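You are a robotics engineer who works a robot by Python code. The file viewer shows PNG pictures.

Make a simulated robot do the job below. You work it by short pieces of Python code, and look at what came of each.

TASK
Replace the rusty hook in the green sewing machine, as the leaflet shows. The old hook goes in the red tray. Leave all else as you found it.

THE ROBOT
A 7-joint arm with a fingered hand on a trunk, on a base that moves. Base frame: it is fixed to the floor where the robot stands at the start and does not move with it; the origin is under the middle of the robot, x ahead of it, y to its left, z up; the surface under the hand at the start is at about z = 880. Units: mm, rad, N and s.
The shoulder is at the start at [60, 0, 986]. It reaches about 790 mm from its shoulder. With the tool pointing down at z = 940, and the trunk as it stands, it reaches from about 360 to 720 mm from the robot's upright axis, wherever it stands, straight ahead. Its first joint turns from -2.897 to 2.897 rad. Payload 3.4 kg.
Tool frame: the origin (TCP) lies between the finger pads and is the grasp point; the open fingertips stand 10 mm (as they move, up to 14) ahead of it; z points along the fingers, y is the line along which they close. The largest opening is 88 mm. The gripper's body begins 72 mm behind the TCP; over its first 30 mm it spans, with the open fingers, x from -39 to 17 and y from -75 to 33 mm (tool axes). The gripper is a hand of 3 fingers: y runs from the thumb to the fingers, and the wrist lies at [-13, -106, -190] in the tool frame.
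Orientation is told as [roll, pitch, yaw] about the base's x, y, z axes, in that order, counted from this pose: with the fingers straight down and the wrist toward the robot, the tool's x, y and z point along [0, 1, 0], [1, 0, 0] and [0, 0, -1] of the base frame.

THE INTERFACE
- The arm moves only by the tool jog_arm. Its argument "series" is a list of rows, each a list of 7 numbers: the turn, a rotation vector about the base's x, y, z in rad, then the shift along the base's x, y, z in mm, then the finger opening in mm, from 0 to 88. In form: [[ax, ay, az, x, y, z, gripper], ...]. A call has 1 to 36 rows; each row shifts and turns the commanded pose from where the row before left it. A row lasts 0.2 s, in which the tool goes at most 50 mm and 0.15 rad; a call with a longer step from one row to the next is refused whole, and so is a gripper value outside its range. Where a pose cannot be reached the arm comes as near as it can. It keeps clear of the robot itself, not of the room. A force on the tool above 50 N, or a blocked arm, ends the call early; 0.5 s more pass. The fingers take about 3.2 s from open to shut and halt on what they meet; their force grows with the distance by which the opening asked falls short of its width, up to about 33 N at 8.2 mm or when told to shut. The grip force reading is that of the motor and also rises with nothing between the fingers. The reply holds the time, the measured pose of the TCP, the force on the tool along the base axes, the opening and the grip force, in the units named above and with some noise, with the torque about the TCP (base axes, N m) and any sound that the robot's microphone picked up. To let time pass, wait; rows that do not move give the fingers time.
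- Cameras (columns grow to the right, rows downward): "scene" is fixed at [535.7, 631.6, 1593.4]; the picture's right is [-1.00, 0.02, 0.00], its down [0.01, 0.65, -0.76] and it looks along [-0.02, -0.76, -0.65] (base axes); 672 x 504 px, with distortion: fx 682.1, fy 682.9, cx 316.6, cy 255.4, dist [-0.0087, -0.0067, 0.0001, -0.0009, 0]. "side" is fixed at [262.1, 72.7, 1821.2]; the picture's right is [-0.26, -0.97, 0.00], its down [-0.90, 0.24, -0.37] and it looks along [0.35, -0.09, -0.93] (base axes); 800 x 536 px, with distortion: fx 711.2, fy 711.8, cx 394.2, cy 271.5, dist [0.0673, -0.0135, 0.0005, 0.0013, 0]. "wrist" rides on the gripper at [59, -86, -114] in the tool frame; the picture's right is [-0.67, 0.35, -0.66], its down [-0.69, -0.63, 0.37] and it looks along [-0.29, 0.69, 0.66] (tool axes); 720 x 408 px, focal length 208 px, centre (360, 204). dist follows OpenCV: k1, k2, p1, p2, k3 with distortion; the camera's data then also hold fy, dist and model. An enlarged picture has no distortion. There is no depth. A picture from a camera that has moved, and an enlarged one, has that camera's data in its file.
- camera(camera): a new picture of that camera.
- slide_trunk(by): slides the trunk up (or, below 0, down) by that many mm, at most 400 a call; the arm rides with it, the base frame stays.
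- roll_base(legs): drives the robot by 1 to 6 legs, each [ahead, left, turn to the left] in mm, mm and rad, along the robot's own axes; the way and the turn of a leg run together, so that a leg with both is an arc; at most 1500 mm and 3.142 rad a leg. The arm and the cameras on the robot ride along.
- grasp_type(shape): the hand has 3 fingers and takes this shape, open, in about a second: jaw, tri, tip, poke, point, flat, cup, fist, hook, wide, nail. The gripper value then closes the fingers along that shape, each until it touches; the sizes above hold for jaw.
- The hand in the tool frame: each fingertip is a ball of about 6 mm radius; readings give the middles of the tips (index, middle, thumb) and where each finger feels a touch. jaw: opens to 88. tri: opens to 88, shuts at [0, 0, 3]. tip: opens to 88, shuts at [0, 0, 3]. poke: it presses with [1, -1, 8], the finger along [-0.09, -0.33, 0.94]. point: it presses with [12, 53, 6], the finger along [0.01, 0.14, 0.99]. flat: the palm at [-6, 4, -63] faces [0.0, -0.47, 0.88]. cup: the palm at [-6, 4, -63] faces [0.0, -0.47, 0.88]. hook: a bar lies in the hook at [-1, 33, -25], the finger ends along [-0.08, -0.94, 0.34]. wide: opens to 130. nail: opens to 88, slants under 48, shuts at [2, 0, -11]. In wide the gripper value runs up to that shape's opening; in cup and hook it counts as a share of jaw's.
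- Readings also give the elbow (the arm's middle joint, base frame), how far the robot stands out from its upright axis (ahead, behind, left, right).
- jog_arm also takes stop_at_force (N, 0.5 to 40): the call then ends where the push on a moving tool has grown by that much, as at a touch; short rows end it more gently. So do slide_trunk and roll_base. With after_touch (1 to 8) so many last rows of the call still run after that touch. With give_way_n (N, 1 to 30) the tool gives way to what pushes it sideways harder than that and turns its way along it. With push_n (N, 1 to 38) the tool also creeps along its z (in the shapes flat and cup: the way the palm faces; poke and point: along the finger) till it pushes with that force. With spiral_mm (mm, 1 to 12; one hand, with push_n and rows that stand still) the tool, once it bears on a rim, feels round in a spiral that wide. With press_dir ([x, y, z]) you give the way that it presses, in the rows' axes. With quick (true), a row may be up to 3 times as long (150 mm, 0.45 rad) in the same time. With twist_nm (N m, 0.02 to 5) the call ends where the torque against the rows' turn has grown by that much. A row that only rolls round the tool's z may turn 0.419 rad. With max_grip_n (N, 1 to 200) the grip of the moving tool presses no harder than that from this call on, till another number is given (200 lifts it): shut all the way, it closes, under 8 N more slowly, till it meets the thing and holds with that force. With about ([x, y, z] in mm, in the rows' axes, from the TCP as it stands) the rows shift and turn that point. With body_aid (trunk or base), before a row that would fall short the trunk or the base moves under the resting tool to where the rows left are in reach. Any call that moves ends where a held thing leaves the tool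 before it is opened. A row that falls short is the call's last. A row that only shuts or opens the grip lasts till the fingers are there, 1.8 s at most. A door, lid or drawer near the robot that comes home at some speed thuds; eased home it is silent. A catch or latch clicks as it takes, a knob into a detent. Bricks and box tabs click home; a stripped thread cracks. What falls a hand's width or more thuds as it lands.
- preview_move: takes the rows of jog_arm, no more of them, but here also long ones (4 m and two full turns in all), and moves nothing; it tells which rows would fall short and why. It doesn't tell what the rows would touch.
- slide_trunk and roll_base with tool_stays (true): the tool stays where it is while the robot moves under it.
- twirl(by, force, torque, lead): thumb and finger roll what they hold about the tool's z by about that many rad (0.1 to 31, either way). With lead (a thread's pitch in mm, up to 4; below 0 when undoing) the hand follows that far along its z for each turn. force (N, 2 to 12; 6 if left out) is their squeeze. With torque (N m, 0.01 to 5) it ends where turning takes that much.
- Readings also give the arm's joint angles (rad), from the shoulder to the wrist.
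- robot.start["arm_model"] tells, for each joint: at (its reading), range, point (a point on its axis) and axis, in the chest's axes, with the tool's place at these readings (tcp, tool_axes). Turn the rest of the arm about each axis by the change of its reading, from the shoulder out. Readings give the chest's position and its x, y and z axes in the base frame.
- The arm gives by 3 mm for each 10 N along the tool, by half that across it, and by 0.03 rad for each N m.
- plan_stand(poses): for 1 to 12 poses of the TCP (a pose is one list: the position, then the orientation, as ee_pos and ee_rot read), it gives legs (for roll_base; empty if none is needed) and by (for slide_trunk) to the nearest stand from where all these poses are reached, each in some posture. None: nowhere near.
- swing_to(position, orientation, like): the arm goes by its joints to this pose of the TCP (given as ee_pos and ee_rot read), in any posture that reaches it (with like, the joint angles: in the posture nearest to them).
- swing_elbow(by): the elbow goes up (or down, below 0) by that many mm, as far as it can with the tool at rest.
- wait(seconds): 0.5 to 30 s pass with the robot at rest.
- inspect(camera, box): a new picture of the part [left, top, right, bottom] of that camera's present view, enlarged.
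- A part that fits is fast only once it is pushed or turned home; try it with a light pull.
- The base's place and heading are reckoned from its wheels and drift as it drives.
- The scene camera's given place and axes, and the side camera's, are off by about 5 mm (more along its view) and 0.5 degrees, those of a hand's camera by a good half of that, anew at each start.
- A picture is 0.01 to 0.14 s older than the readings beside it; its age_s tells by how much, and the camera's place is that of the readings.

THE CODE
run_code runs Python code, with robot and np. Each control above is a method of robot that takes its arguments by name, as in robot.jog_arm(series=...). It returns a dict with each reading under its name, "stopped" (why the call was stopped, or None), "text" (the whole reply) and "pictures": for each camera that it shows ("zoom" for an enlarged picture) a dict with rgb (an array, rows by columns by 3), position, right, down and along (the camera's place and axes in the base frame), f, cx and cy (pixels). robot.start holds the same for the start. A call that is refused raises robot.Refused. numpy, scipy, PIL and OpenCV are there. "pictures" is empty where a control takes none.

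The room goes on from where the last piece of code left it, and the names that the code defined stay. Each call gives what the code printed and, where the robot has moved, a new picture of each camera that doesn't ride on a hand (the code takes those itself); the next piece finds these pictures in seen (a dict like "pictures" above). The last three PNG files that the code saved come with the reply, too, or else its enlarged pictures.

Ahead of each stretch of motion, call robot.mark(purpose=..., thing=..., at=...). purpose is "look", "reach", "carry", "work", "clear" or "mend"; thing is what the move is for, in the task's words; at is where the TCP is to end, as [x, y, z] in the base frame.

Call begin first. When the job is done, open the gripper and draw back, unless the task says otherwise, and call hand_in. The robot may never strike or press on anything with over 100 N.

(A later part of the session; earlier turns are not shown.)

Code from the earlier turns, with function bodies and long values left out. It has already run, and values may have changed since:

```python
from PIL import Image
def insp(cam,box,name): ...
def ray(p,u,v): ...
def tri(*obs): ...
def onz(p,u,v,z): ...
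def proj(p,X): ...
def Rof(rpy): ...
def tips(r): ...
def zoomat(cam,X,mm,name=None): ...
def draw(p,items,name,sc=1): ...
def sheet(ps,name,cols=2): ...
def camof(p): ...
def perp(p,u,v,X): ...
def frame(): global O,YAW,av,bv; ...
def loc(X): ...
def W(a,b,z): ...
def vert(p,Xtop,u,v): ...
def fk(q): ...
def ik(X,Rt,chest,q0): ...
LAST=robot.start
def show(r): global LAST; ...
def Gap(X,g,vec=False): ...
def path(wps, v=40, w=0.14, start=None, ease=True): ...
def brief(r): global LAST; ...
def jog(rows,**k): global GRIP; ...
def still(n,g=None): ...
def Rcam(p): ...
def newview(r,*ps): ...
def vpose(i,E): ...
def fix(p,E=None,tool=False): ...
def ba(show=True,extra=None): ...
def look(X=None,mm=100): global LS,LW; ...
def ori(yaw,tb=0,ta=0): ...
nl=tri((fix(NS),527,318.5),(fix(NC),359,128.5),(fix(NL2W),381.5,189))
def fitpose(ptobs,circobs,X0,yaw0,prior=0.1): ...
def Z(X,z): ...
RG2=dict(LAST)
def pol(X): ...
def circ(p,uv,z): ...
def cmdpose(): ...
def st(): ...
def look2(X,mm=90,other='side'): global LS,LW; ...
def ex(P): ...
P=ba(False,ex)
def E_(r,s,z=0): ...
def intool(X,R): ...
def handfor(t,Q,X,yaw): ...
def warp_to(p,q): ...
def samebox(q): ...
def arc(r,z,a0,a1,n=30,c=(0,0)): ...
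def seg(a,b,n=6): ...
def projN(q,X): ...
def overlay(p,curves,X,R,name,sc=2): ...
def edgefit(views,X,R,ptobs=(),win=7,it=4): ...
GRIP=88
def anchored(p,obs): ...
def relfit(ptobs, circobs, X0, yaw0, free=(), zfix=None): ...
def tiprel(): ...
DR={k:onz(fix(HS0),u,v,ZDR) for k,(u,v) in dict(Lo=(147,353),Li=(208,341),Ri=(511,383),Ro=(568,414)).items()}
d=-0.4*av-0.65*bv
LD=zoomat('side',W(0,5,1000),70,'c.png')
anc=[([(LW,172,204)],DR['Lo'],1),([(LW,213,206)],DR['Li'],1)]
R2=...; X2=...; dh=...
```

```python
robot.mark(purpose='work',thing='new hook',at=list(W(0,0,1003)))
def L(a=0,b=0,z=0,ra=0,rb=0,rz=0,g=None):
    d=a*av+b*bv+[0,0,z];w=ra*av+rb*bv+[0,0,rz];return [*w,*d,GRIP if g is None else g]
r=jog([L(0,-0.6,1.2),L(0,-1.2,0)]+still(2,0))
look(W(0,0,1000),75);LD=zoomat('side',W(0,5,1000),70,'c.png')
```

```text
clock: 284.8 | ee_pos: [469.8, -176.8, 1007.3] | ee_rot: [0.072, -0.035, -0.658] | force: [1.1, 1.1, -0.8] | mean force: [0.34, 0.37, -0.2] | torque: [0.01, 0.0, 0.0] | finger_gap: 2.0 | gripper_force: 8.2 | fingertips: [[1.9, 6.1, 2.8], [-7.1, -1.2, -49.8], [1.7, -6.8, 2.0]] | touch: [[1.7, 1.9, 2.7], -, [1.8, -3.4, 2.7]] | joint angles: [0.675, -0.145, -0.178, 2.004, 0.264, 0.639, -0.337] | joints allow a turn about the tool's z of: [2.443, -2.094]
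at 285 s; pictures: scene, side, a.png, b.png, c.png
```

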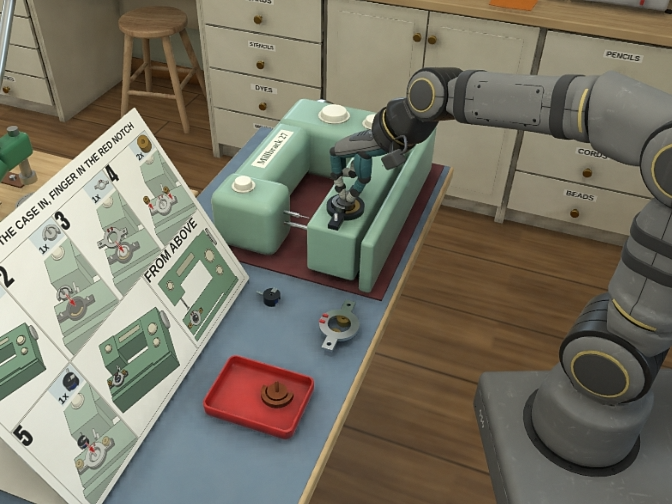

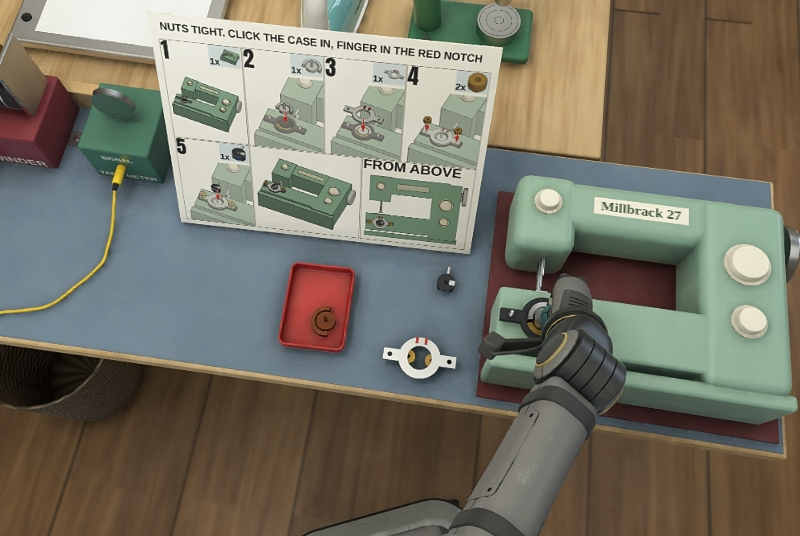

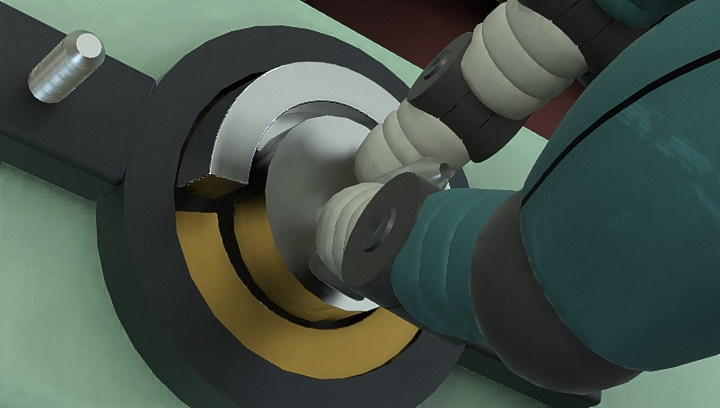

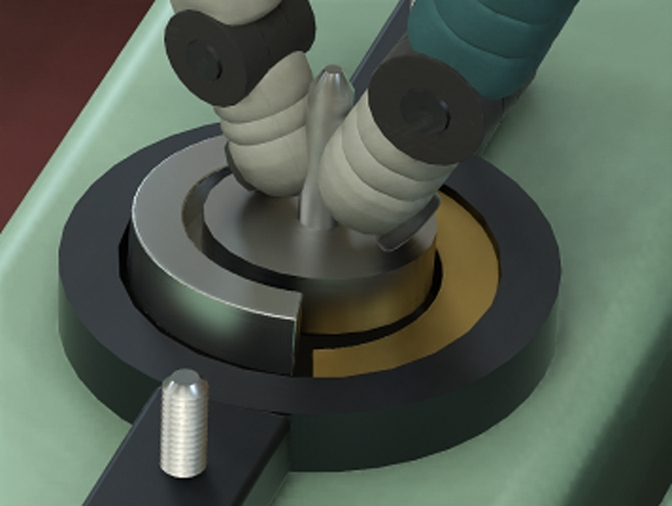

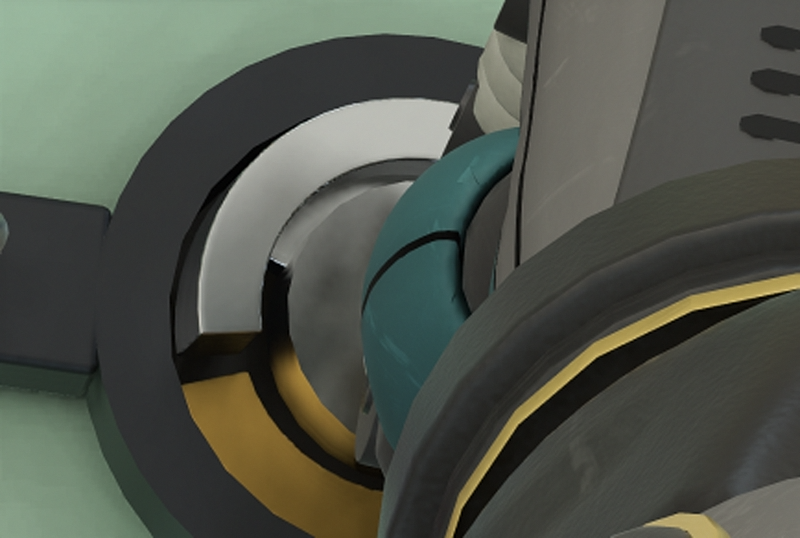

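```python
r=jog([L(0,0,-1),L(0,0.1,-1,-.015),L(0.1,0.5,-1,-.03),L(0.1,0.5,-1,-.03),L(0,0.5,-1,-.025),L(0,0,-0.8),L(0,0,-0.6)],stop_at_force=2.5)
look(W(0,0,1000),75);LD=zoomat('side',W(0,5,1000),70,'c.png')
```

```text
clock: 286.9 | ee_pos: [470.2, -174.5, 1002.0] | ee_rot: [-0.025, -0.056, -0.655] | force: [0.6, -0.4, 0.1] | torque: [0.01, -0.01, 0.04] | finger_gap: 1.8 | gripper_force: 8.0 | fingertips: [[2.3, 5.0, 2.9], [-7.1, -1.2, -49.8], [1.2, -7.0, 2.0]] | touch: [[1.9, 1.9, 2.8], -, [1.2, -3.7, 4.4]] | joint angles: [0.686, -0.168, -0.108, 2.047, 0.103, 0.569, -0.218] | joints allow a turn about the tool's z of: [2.443, -2.269] | stopped in row 7: the force on the tool changed by as much as was asked; the commanded pose now lies on the row's line, as far along as the tool got
at 287 s; pictures: scene, side, a.png, b.png, c.png
```

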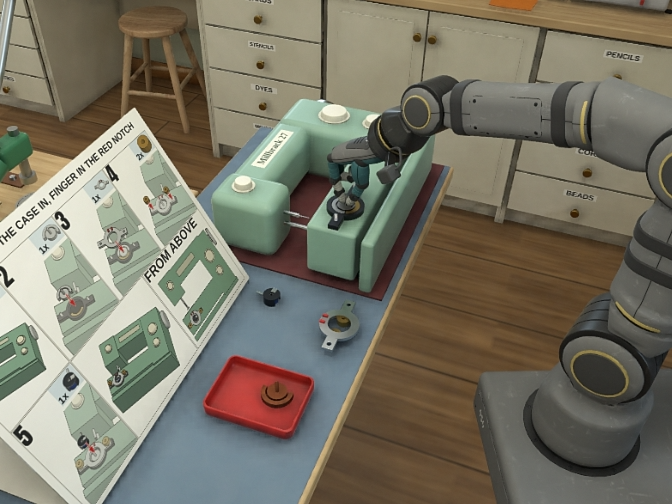

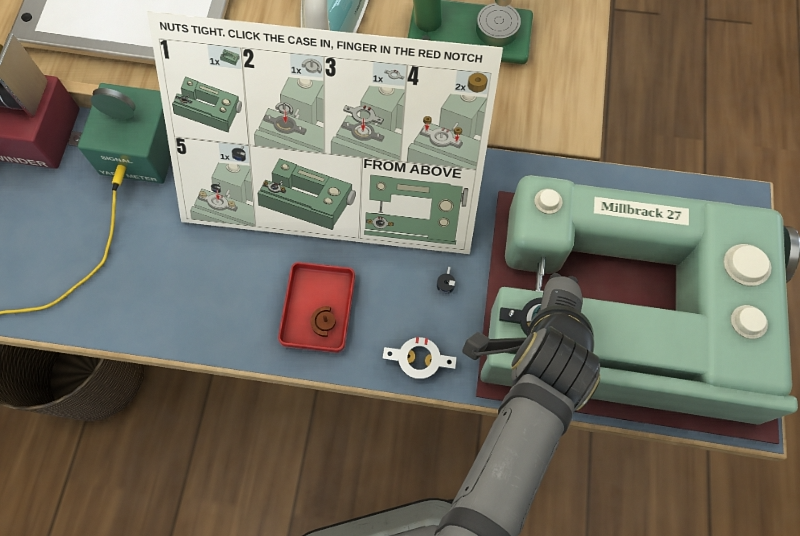

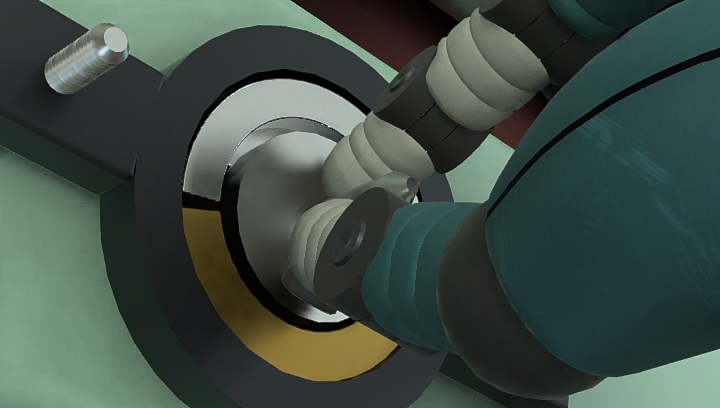

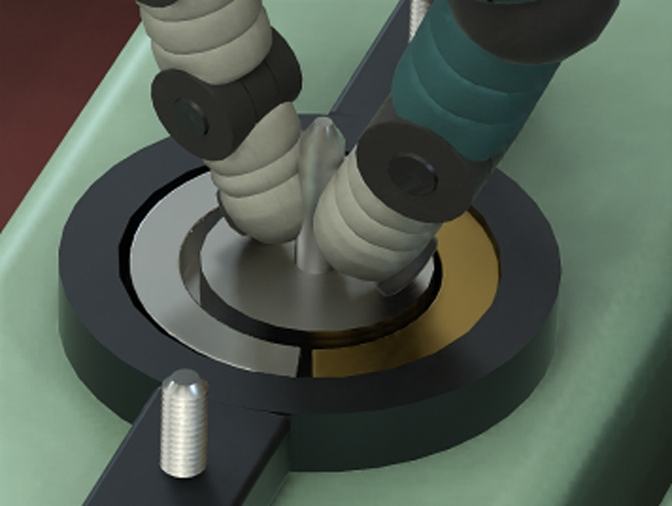

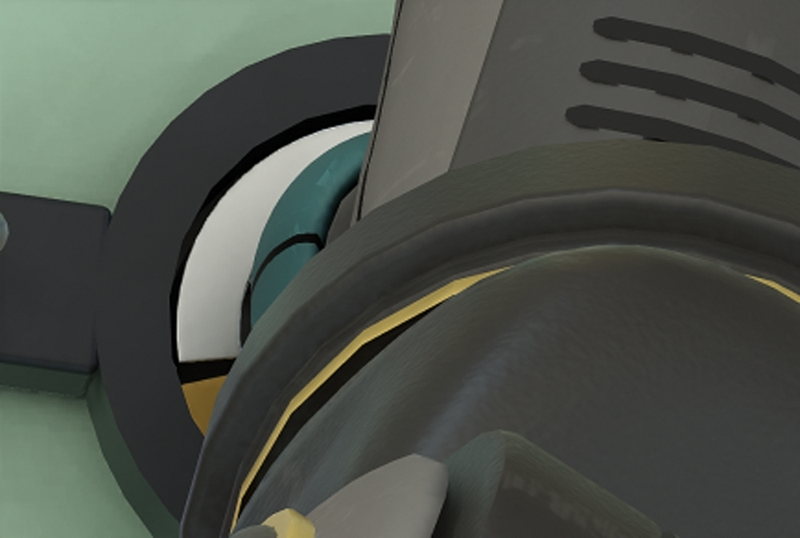

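```python
robot.mark(purpose='clear',thing='new hook',at=list(W(0,0,1036)))
r=jog([L(0.5,0,0.2,g=0),L(0,0,0.5,g=16)])
look(W(0,0,1000),75);Image.fromarray(LS['rgb']).save('c.png')
RGP=np.array(RG2['ee_pos'])
robot.mark(purpose='reach',thing='retaining ring',at=list(RGP))
s0=st();ORI_R=ori(-0.41,-0.018,0)
rows=path([(s0[0]+[0,0,32],s0[1],20),(W(-30,105,1032),ORI_R,40),(W(-44,140,990),ORI_R,50),(Z(RGP,925),ORI_R,62)],v=35,start=s0)
r=jog(rows)
r=brief(robot.grasp_type(shape='tri'));GRIP=88
look(Z(RGP,900),130)
HS1=zoomat('side',W(0,0,995),75);HC1=zoomat('scene',W(0,0,1000),75);sheet([HS1,HC1],'c.png')
```

```text
clock: 288.7 | ee_pos: [470.7, -175.9, 1004.0] | ee_rot: [-0.025, -0.056, -0.655] | force: [0.4, 0.0, 0.0] | torque: [0.02, -0.05, -0.03] | finger_gap: 15.5 | gripper_force: 0.0 | fingertips: [[0.4, 13.7, 4.0], [-7.4, -3.7, -40.6], [0.5, -14.9, 2.7]] | joint angles: [0.686, -0.166, -0.11, 2.042, 0.105, 0.571, -0.22] | joints allow a turn about the tool's z of: [2.443, -2.269]

clock: 291.1 | ee_pos: [485.7, -23.2, 923.5] | ee_rot: [-0.002, -0.02, -0.414] | force: [0.4, -0.1, -0.5] | torque: [-0.01, 0.0, -0.01] | finger_gap: 63.9 | gripper_force: 0.2 | fingertips: [[-0.2, 37.1, 4.2], [-7.0, -3.0, -40.1], [0.1, -38.4, 3.5]] | joint angles: [0.538, -0.328, 0.108, 2.443, 0.106, 0.361, -0.094] | joints allow a turn about the tool's z of: [3.491, -2.793]

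clock: 292.0 | ee_pos: [485.7, -23.3, 923.6] | ee_rot: [-0.002, -0.02, -0.414] | force: [0.8, 0.2, 0.1] | torque: [0.0, -0.02, 0.02] | finger_gap: 81.5 | gripper_force: 0.0 | fingertips: [[6.9, 48.4, 2.8], [-7.8, 46.3, 4.2], [-0.4, -49.6, 1.4]] | joint angles: [0.538, -0.328, 0.108, 2.442, 0.106, 0.361, -0.096]
at 292 s; pictures: scene, side, a.png, b.png, c.png
```

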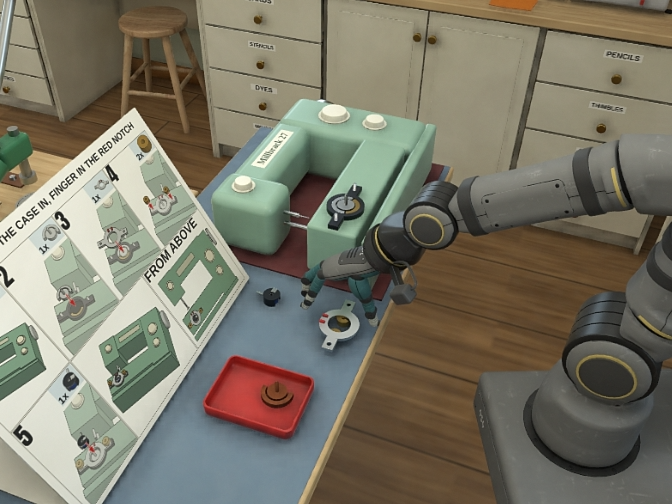

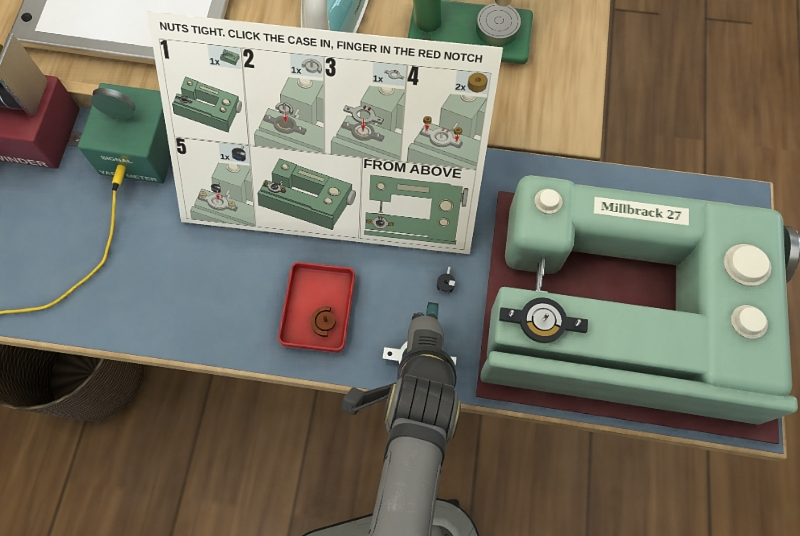

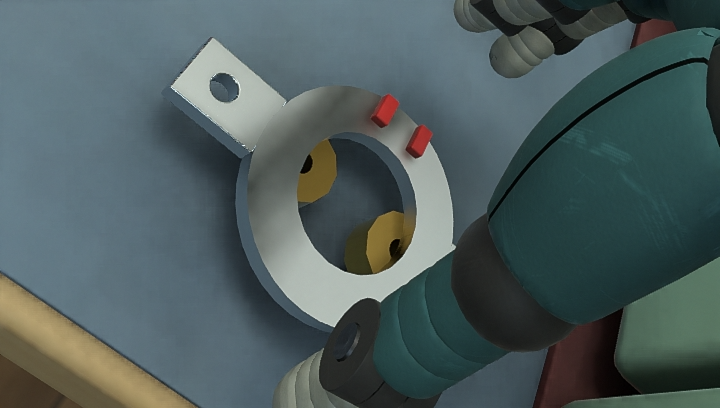

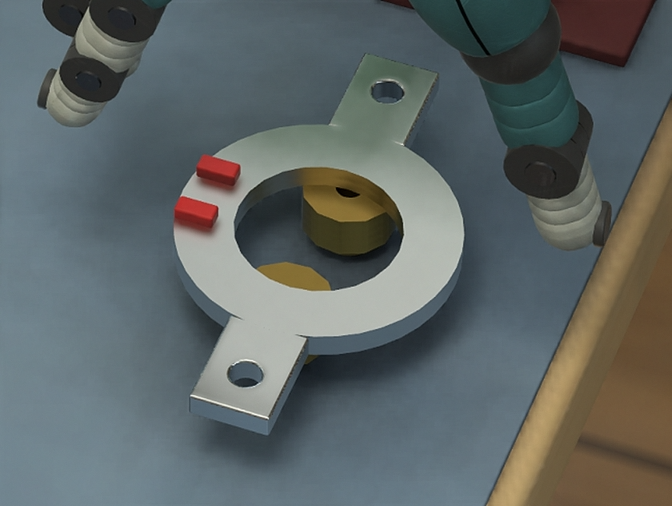

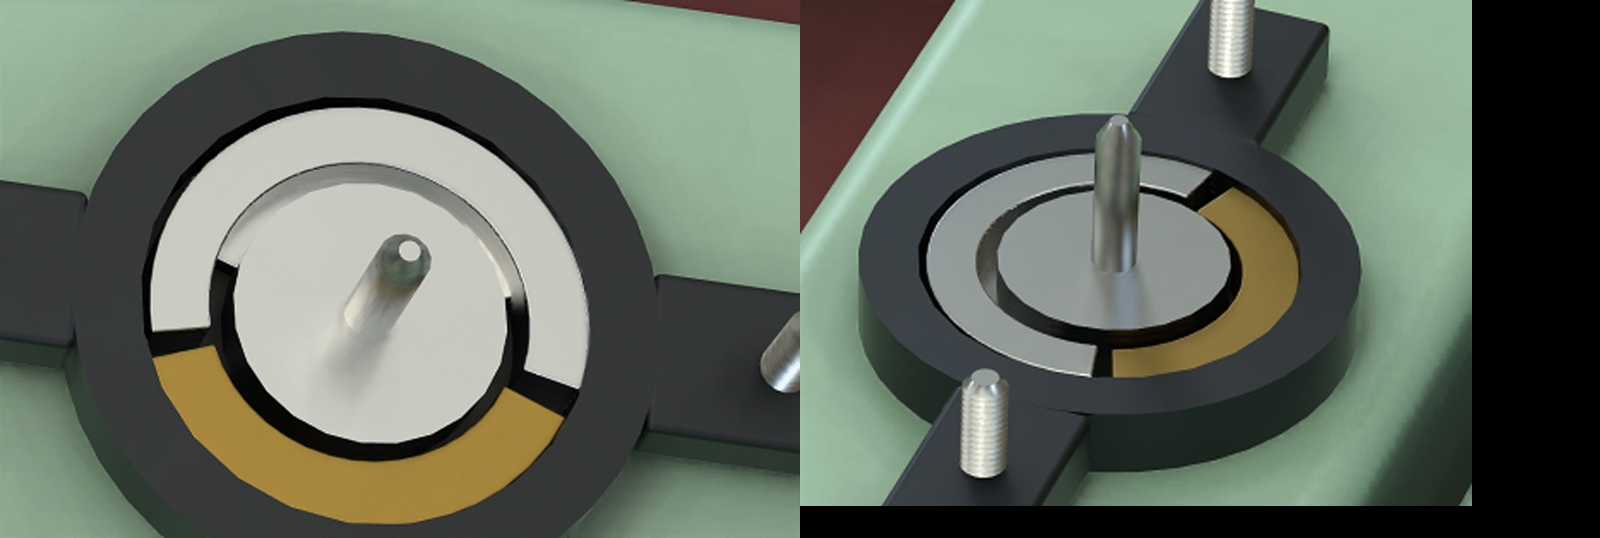

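```python
NPIN=tri((fix(HS1),409,250),(fix(HC1),319,120));print(NPIN,loc(NPIN[0]))
X2,R2,fp,dh=relfit([(LW,224,87,(0,40,0)),(LW,212,37,(7.7,49,0)),(LS,245,373,(0,40,0)),(LS,387.5,91,(0,-40,0)),(LS,190,396,(7.7,49,0)),(LS,269,419,(-7.7,49,0)),(LS,439,73,(-7.7,-49,0)),(LS,365,54,(7.7,-49,0))],
 [(LS,320,167,16.3,0),(LS,318,291,16.3,0),(LS,234,229,16.3,0),(LS,403,229,16.3,0),(LW,297,195,16.3,0),(LW,345,132,16.3,0),(LW,416,210,16.3,0),(LW,365,275,16.3,0),(LW,338,85,28,0),(LW,247,190,28,0),(LW,453,220,28,0),(LS,464,232,28,0)],Z(RGP,897),YAW)
yr=np.arctan2(R2[1,0],R2[0,0]);ORI_R=ori(yr,-0.018,0)
tgt=X2-0.5*dh+0.5*av+[0,0,0.0];print(tgt)
r=jog(path([(Z(tgt,912),ORI_R,72),(tgt,ORI_R,65)],v=10,start=st())+still(2,65),stop_at_force=3)
look(Z(RGP,900),120)
```

```text
(array([ 471.76, -174.36, 1011.59]), [0.0, 0.0]) [  -0.38   -0.47 1011.59]
pos [486.31 -23.91 898.01] loc [-46.16 143.57 898.01] yaw-YAW 0.012 tilt about a 0.002, b -0.003 hand shift [ 0.23 -0.    0.16] 
res [ 0.13  0.16 -0.09 -0.21  0.19  0.08 -0.07  0.24  0.07 -0.05 -0.22 -0.05
 -0.11 -0.09  0.14 -0.27  0.17  0.01  0.04 -0.01  0.02  0.06  0.    0.02
  0.02 -0.01  0.06  0.03]
[486.66 -24.11 897.93]
clock: 293.9 | ee_pos: [487.0, -25.2, 896.1] | ee_rot: [-0.006, -0.014, -0.395] | force: [0.4, -0.6, 0.1] | mean force: [-0.15, 0.01, -0.03] | torque: [-0.02, 0.01, -0.01] | finger_gap: 65.6 | gripper_force: 0.0 | fingertips: [[6.3, 38.5, 3.1], [-8.8, 39.1, 3.2], [0.1, -39.9, 3.2]] | joint angles: [0.503, -0.253, 0.07, 2.477, 0.131, 0.262, -0.15] | joints allow a turn about the tool's z of: [0.0, 0.0]
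at 294 s; pictures: scene, side, a.png, b.png
```

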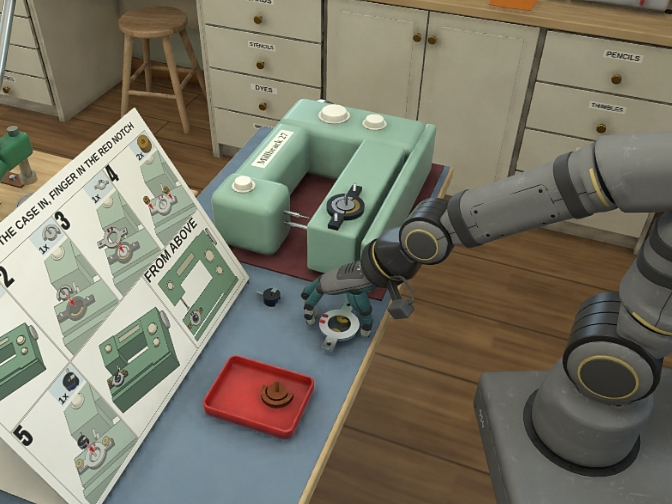

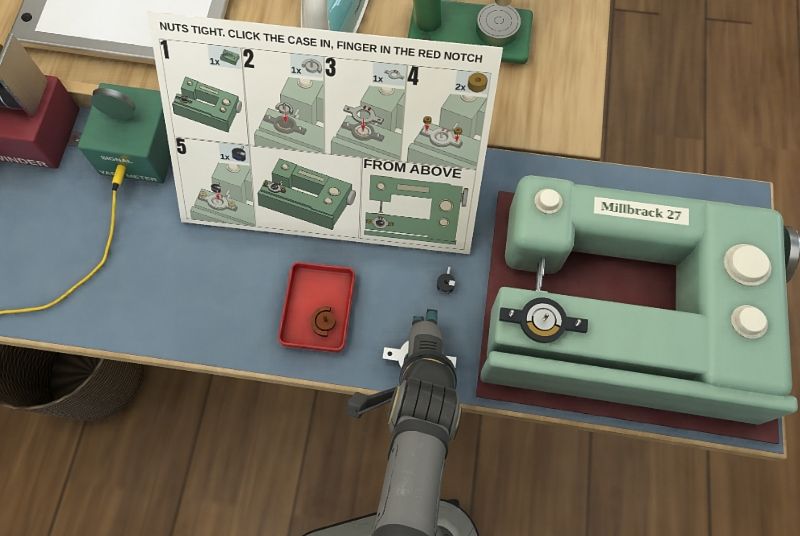

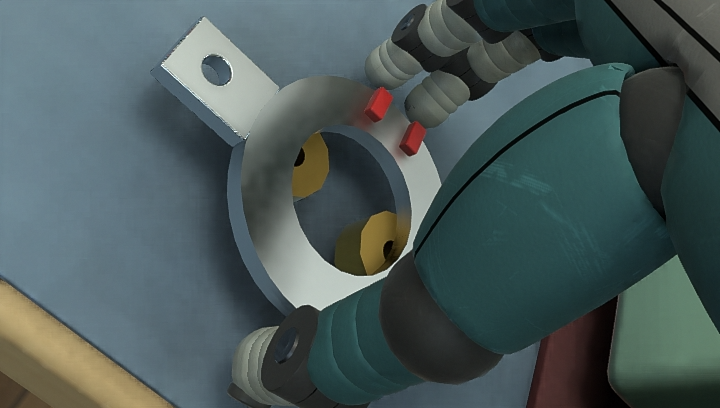

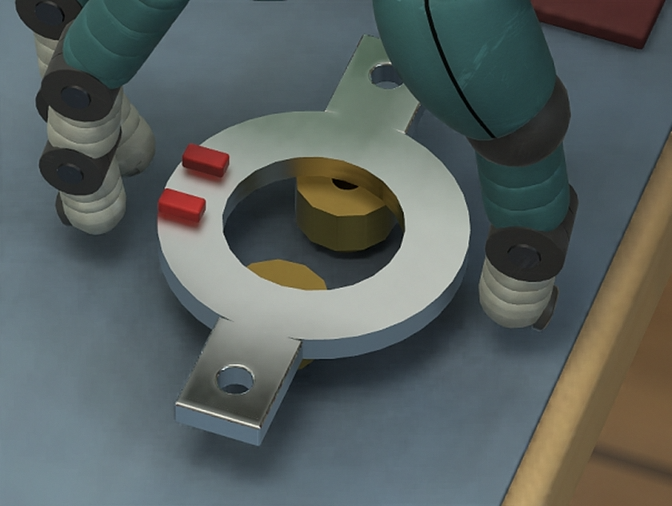

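```python
r=jog([L(0,1.4,0.3,g=61)]+still(3,40),max_grip_n=12)
look(Z(RGP,900),120)
```

```text
clock: 295.4 | ee_pos: [487.9, -23.4, 896.5] | ee_rot: [-0.006, -0.014, -0.395] | force: [-0.1, -0.3, 0.2] | mean force: [-0.27, -0.24, -0.09] | torque: [-0.01, -0.01, 0.01] | finger_gap: 48.4 | gripper_force: 11.9 | fingertips: [[7.6, 30.2, 3.0], [-7.9, 30.6, 3.1], [-0.1, -33.0, 3.1]] | touch: [[6.7, 25.2, 1.6], [-7.4, 26.8, 3.1], [-0.9, -27.5, 2.9]] | joint angles: [0.508, -0.257, 0.08, 2.477, 0.126, 0.264, -0.14] | joints allow a turn about the tool's z of: [0.0, 0.0]
at 295 s; pictures: scene, side, a.png, b.png
```

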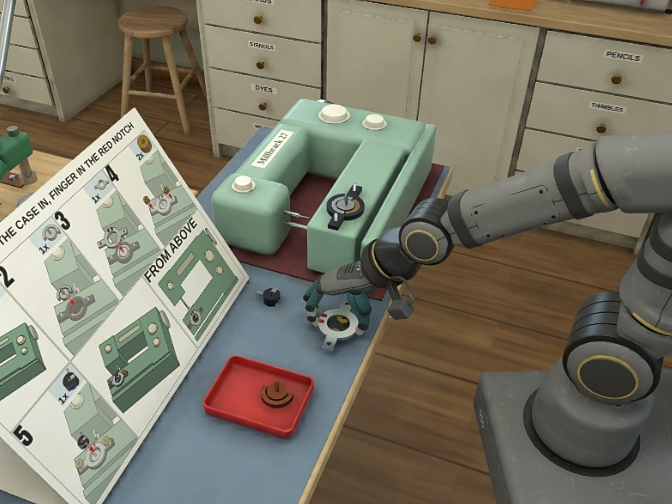

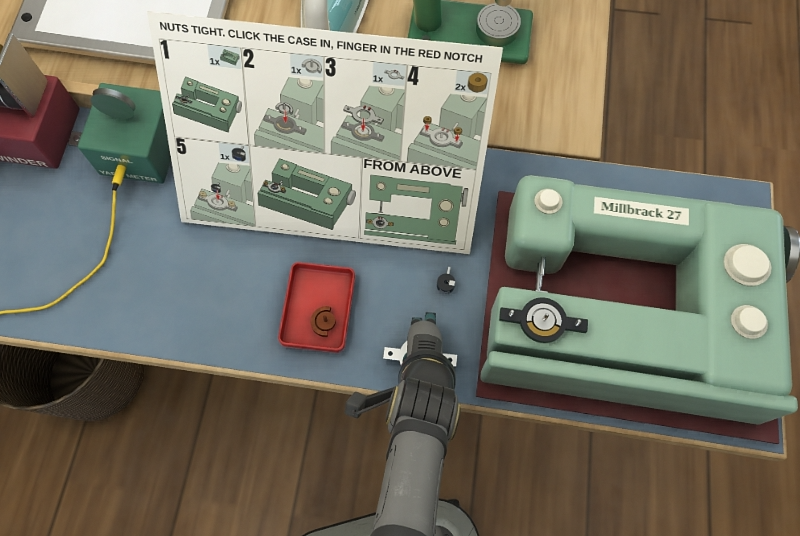

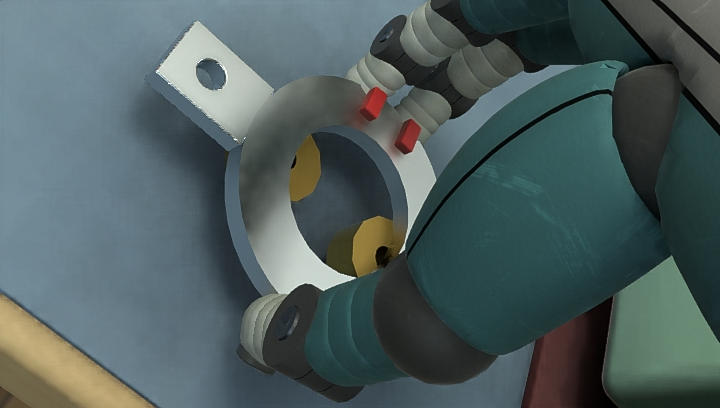

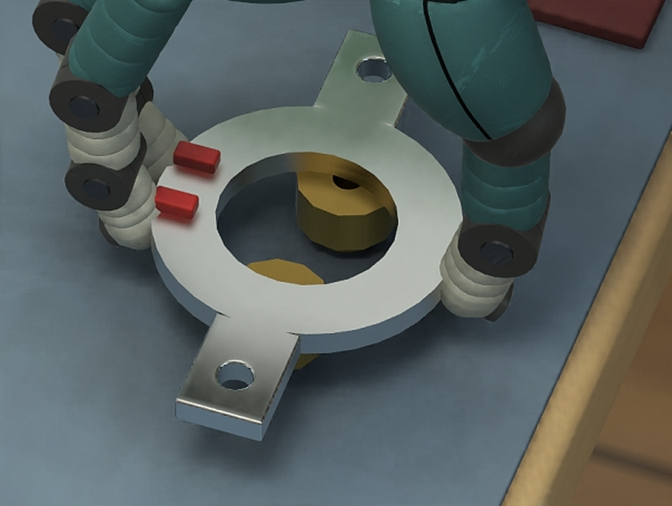

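```python
X2,R2,fp,dh=relfit([(LW,210.5,74,(0,40,0)),(LW,197,20,(7.7,49,0)),(LS,235,374,(0,40,0)),(LS,374,69,(0,-40,0)),(LS,176,399,(7.7,49,0)),(LS,262,423,(-7.7,49,0)),(LS,349,30,(7.7,-49,0))],
 [(LS,307,152,16.3,0),(LS,307,285,16.3,0),(LS,216,218,16.3,0),(LS,398,218,16.3,0),(LW,289,185,16.3,0),(LW,337,125,16.3,0),(LW,408,210,16.3,0),(LW,322,75,28,0),(LW,239,180,28,0),(LS,310,333,28,0)],Z(RGP,897),YAW)
Gt,GQ=intool(X2-dh,R2)
hp,ho=handfor(Gt,GQ,W(0.1,-0.1,1012),YAW);print(hp,ho)
assert abs(ho[0])<.08 and abs(ho[1])<.08
robot.mark(purpose='carry',thing='retaining ring',at=list(W(0,0,997)))
s0=st()
rows=path([(s0[0]+[0,0,50],s0[1],40),(W(-42,135,1000),ho,40),(W(-30,100,1032),ho,40),(Z(hp,1030),ho,40)],v=32,start=s0)+path([(hp,ho,40)],v=8,start=(Z(hp,1030),ho))
r=jog(rows+still(2,40))
look(W(0,0,1006),110);LD=zoomat('side',W(0,0,1004),120,'c.png')
```

```text
pos [487.49 -25.1  898.21] loc [-44.61 142.95 898.21] yaw-YAW 0.044 tilt about a 0.008, b -0.011 hand shift [-0.43 -0.54  0.59] 
res [ 0.22  0.14 -0.18 -0.22  0.08  0.04 -0.02  0.24  0.13  0.05 -0.17 -0.1
  0.02 -0.32  0.11  0.09  0.    0.07  0.09  0.08  0.07  0.04 -0.03 -0.09]
in tool [-1.07  0.48 -1.11] axis [-0.01  0.   -1.  ] xdir 87.98082785396946
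[ 472.37 -173.05 1010.88] [-0.01 -0.   -0.44]
clock: 298.5 | ee_pos: [472.7, -172.9, 1011.8] | ee_rot: [-0.009, -0.008, -0.437] | force: [-0.4, -0.6, -0.2] | mean force: [-0.09, -0.06, -0.73] | torque: [-0.01, 0.01, 0.0] | finger_gap: 48.6 | gripper_force: 12.3 | fingertips: [[7.6, 30.2, 3.0], [-7.9, 30.6, 3.1], [-0.1, -33.0, 3.1]] | touch: [[7.2, 26.3, 1.5], [-7.0, 26.6, 2.7], [-0.6, -27.4, 3.2]] | joint angles: [0.553, -0.117, -0.297, 1.948, 0.321, 0.721, -0.602] | joints allow a turn about the tool's z of: [2.618, -1.92]
at 299 s; pictures: scene, side, a.png, b.png, c.png
```

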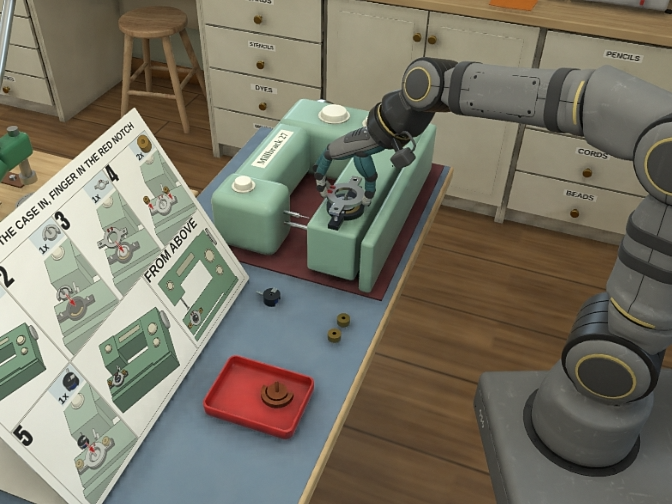

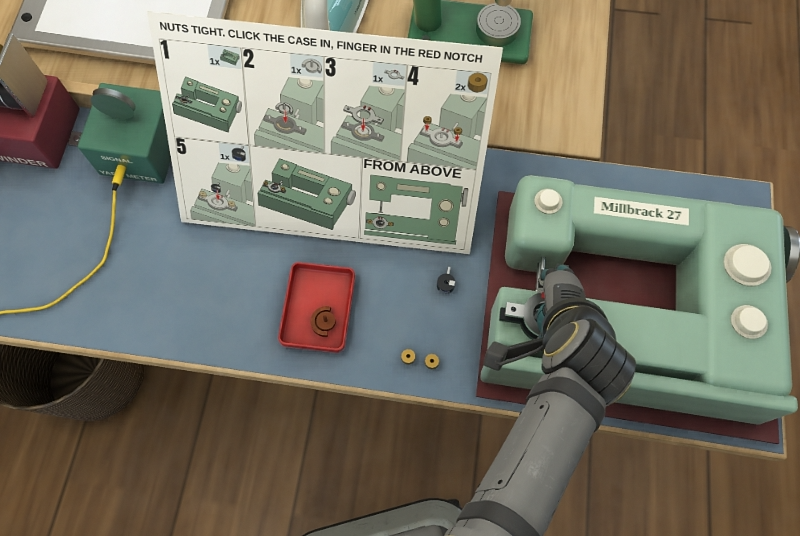

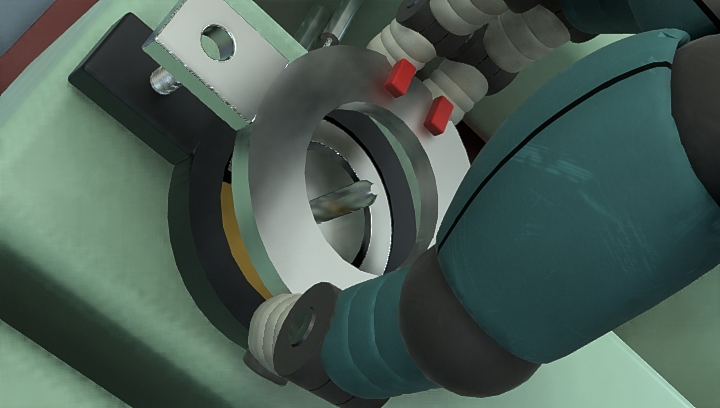

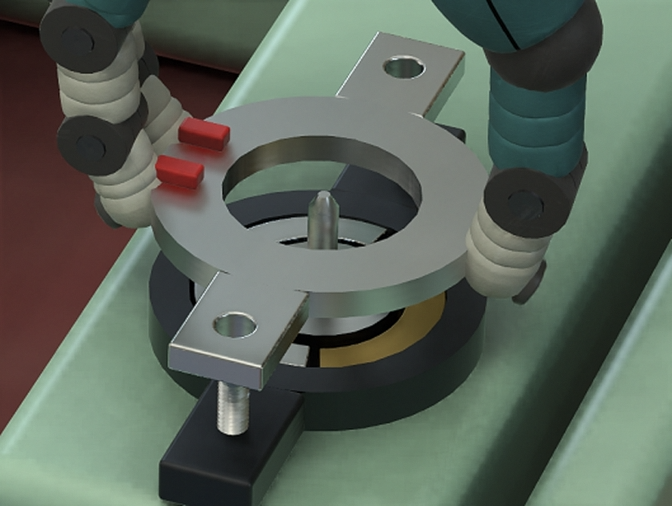

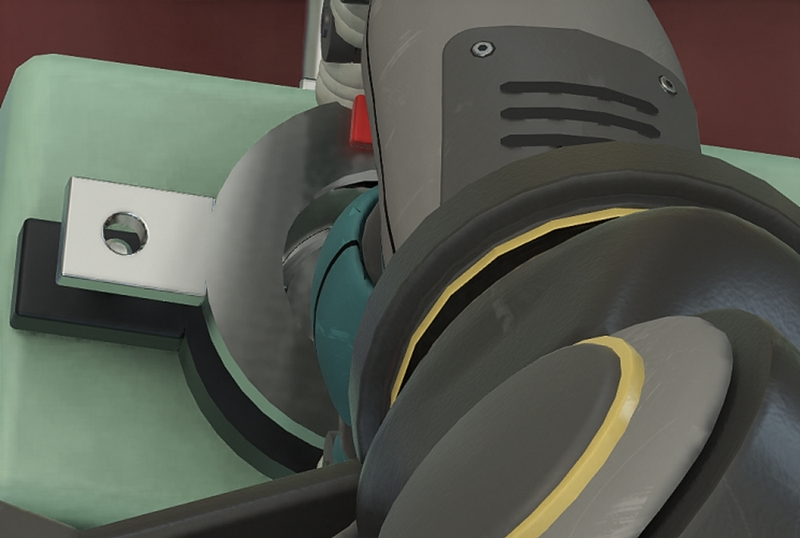

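```python
X2,R2,fp,dh=relfit([(LW,218,43,(0,40,0)),(LS,235,324,(0,40,0)),(LS,404.5,67,(0,-40,0)),(LS,169,344,(7.7,49,0)),(LS,262,366,(-7.7,49,0)),(LS,379,32,(7.7,-49,0)),(LS,465,51,(-7.7,-49,0)),(LD,125,233.5,(0,40,0)),(LD,72,177,(7.7,49,0)),(LD,62,276,(-7.7,49,0))],
 [(LS,322,135,16.3,0),(LS,322,250,16.3,0),(LS,222,192,16.3,0),(LS,422,192,16.3,0),(LW,305,170,16.3,0),(LW,358,102,16.3,0),(LW,438,205,16.3,0),(LW,345,44,28,0),(LW,248,170,28,0),(LS,330,292,28,0),(LD,283,265,16.3,0),(LD,250,150,28,0),(LD,260,395,28,0)],W(0,0,1012),YAW)
Gt,GQ=intool(X2-dh,R2)
for s_,n in((1,'sL'),(-1,'sR')): print(loc(X2+R2@[0,40*s_,-4]),loc(P[n]))
print(cmdpose(),LAST['ee_pos'])
```

```text
pos [ 472.09 -174.05 1012.18] loc [  -0.2    -0.06 1012.18] yaw-YAW 0.000 tilt about a 0.023, b -0.012 hand shift [-0.7   0.04 -0.67] 
res [ 0.03 -0.01  0.19  0.03 -0.04  0.12  0.24 -0.09 -0.05  0.09  0.03 -0.24
 -0.01 -0.03  0.15  0.07 -0.14 -0.05 -0.1  -0.35  0.22  0.03  0.13  0.
 -0.01 -0.01  0.01  0.06 -0.04 -0.06  0.04 -0.1   0.23]
in tool [-1.05  0.59 -1.03] axis [-0.03 -0.   -1.  ] xdir 88.10587719619159
[  -0.18   40.02 1009.09] [   0.23   40.05 1004.09]
[  -0.14  -39.96 1007.27] [   0.08  -40.26 1004.53]
[ 472.38 -173.06 1010.99] [472.7, -172.9, 1011.8]
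at 299 s; pictures: scene, side
```

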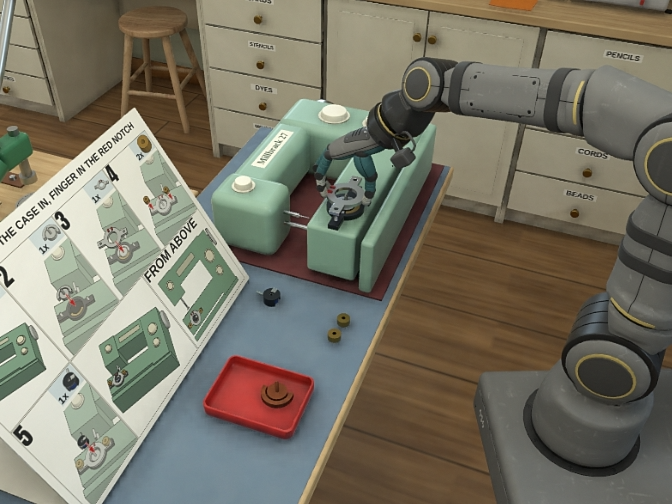

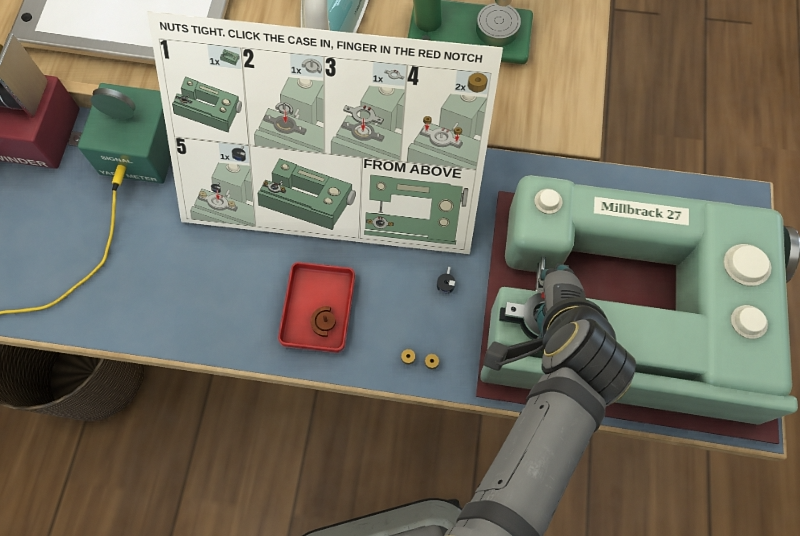

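```python
r=jog([L(0.2,0,-1.5,-.008,.004),L(0,0,-1.5,-.008,.003)]+[L(0,0,-1.5)]*8,stop_at_force=3.5)
look(W(0,0,1000),110)
```

```text
clock: 300.9 | ee_pos: [472.3, -172.9, 997.9] | ee_rot: [-0.023, 0.0, -0.436] | force: [0.6, 0.1, 1.2] | torque: [0.01, 0.05, -0.03] | finger_gap: 48.3 | gripper_force: 12.2 | fingertips: [[7.6, 30.2, 3.0], [-7.9, 30.6, 3.1], [-0.1, -33.0, 3.1]] | touch: [[6.8, 26.6, 2.9], [-7.8, 27.6, 3.0], [-1.3, -27.9, 3.4]] | joint angles: [0.55, -0.103, -0.293, 1.974, 0.314, 0.682, -0.606] | joints allow a turn about the tool's z of: [2.618, -2.094]
at 301 s; pictures: scene, side, a.png, b.png
```

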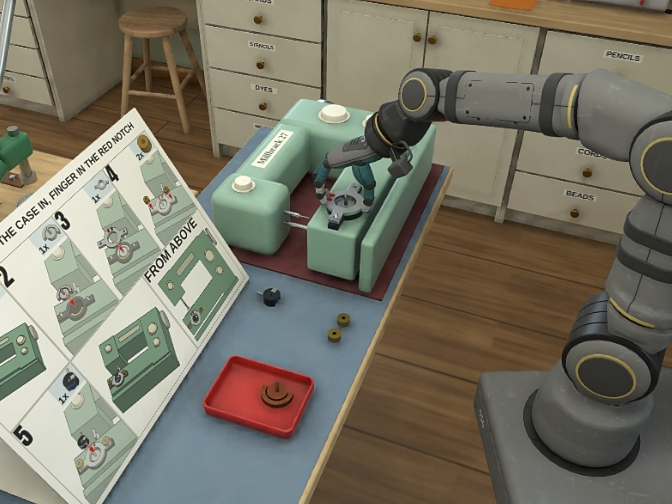

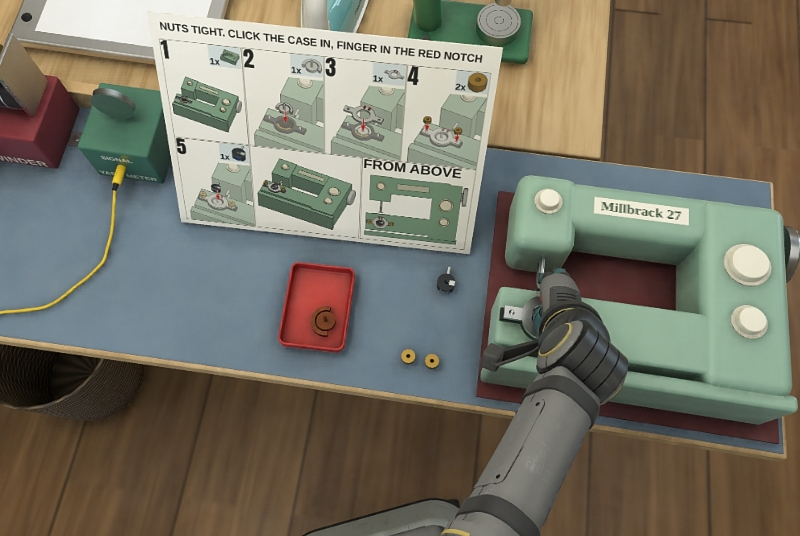

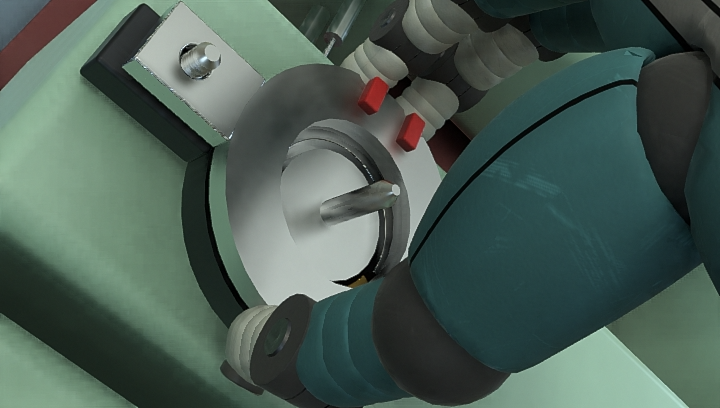

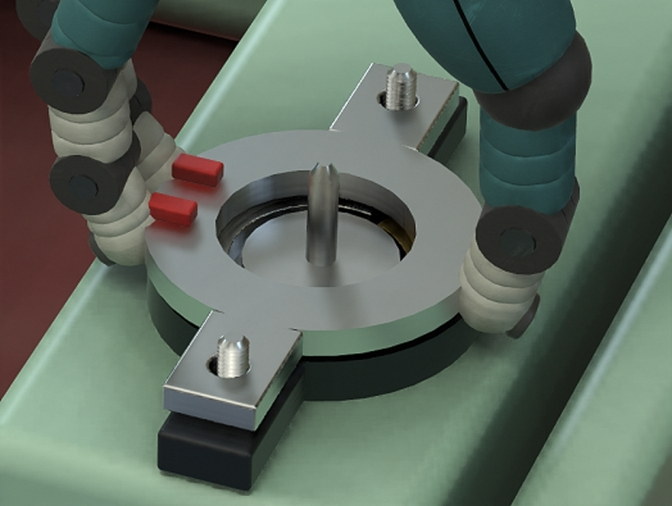

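```python
r=jog([L(-0.6,0,-0.9,rz=.008,g=40),L(g=64)])
look(W(0,0,1000),110);Image.fromarray(LS['rgb']).save('c.png')
NS=zoomat('side',W(-45,142,893),80);NC=zoomat('scene',W(-45,142,893),80)
robot.mark(purpose='clear',thing='retaining ring',at=list(W(0,0,1034)))
s0=st()
r=jog(path([(s0[0]+[0,0,38],YAW,70)],v=22,start=s0))
robot.mark(purpose='reach',thing='left nut',at=list(Z(nl[0],892.4)))
r=brief(robot.grasp_type(shape='tip'));GRIP=88
sheet([NS,NC],'a.png');LS=zoomat('scene',W(0,0,1000),110,'b.png')
```

```text
clock: 302.1 | ee_pos: [472.2, -172.7, 995.8] | ee_rot: [-0.023, 0.002, -0.428] | force: [-0.8, -0.7, -0.5] | torque: [0.01, -0.02, -0.01] | finger_gap: 64.2 | gripper_force: 0.0 | fingertips: [[8.1, 36.6, 2.3], [-8.7, 37.9, 3.5], [-0.3, -38.8, 3.4]] | joint angles: [0.55, -0.103, -0.298, 1.981, 0.326, 0.679, -0.627] | joints allow a turn about the tool's z of: [2.618, -2.094]

clock: 303.2 | ee_pos: [472.6, -173.2, 1033.3] | ee_rot: [-0.004, 0.001, -0.401] | force: [0.7, -0.5, 0.5] | torque: [0.01, 0.04, 0.01] | finger_gap: 70.3 | gripper_force: 0.1 | fingertips: [[8.4, 41.1, 2.5], [-8.0, 40.9, 3.0], [-0.5, -42.1, 3.2]] | joint angles: [0.552, -0.112, -0.309, 1.869, 0.326, 0.815, -0.621] | joints allow a turn about the tool's z of: [2.443, -1.745]

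clock: 304.1 | ee_pos: [472.5, -173.2, 1033.2] | ee_rot: [-0.004, 0.001, -0.401] | force: [-0.8, -0.2, 0.6] | torque: [0.02, 0.02, -0.03] | finger_gap: 85.4 | gripper_force: 0.1 | fingertips: [[1.1, 47.9, 2.0], [-7.2, -3.2, -37.6], [-0.2, -50.3, 1.2]] | joint angles: [0.552, -0.112, -0.309, 1.868, 0.326, 0.817, -0.621]
at 304 s; pictures: scene, side, c.png, a.png, b.png
```

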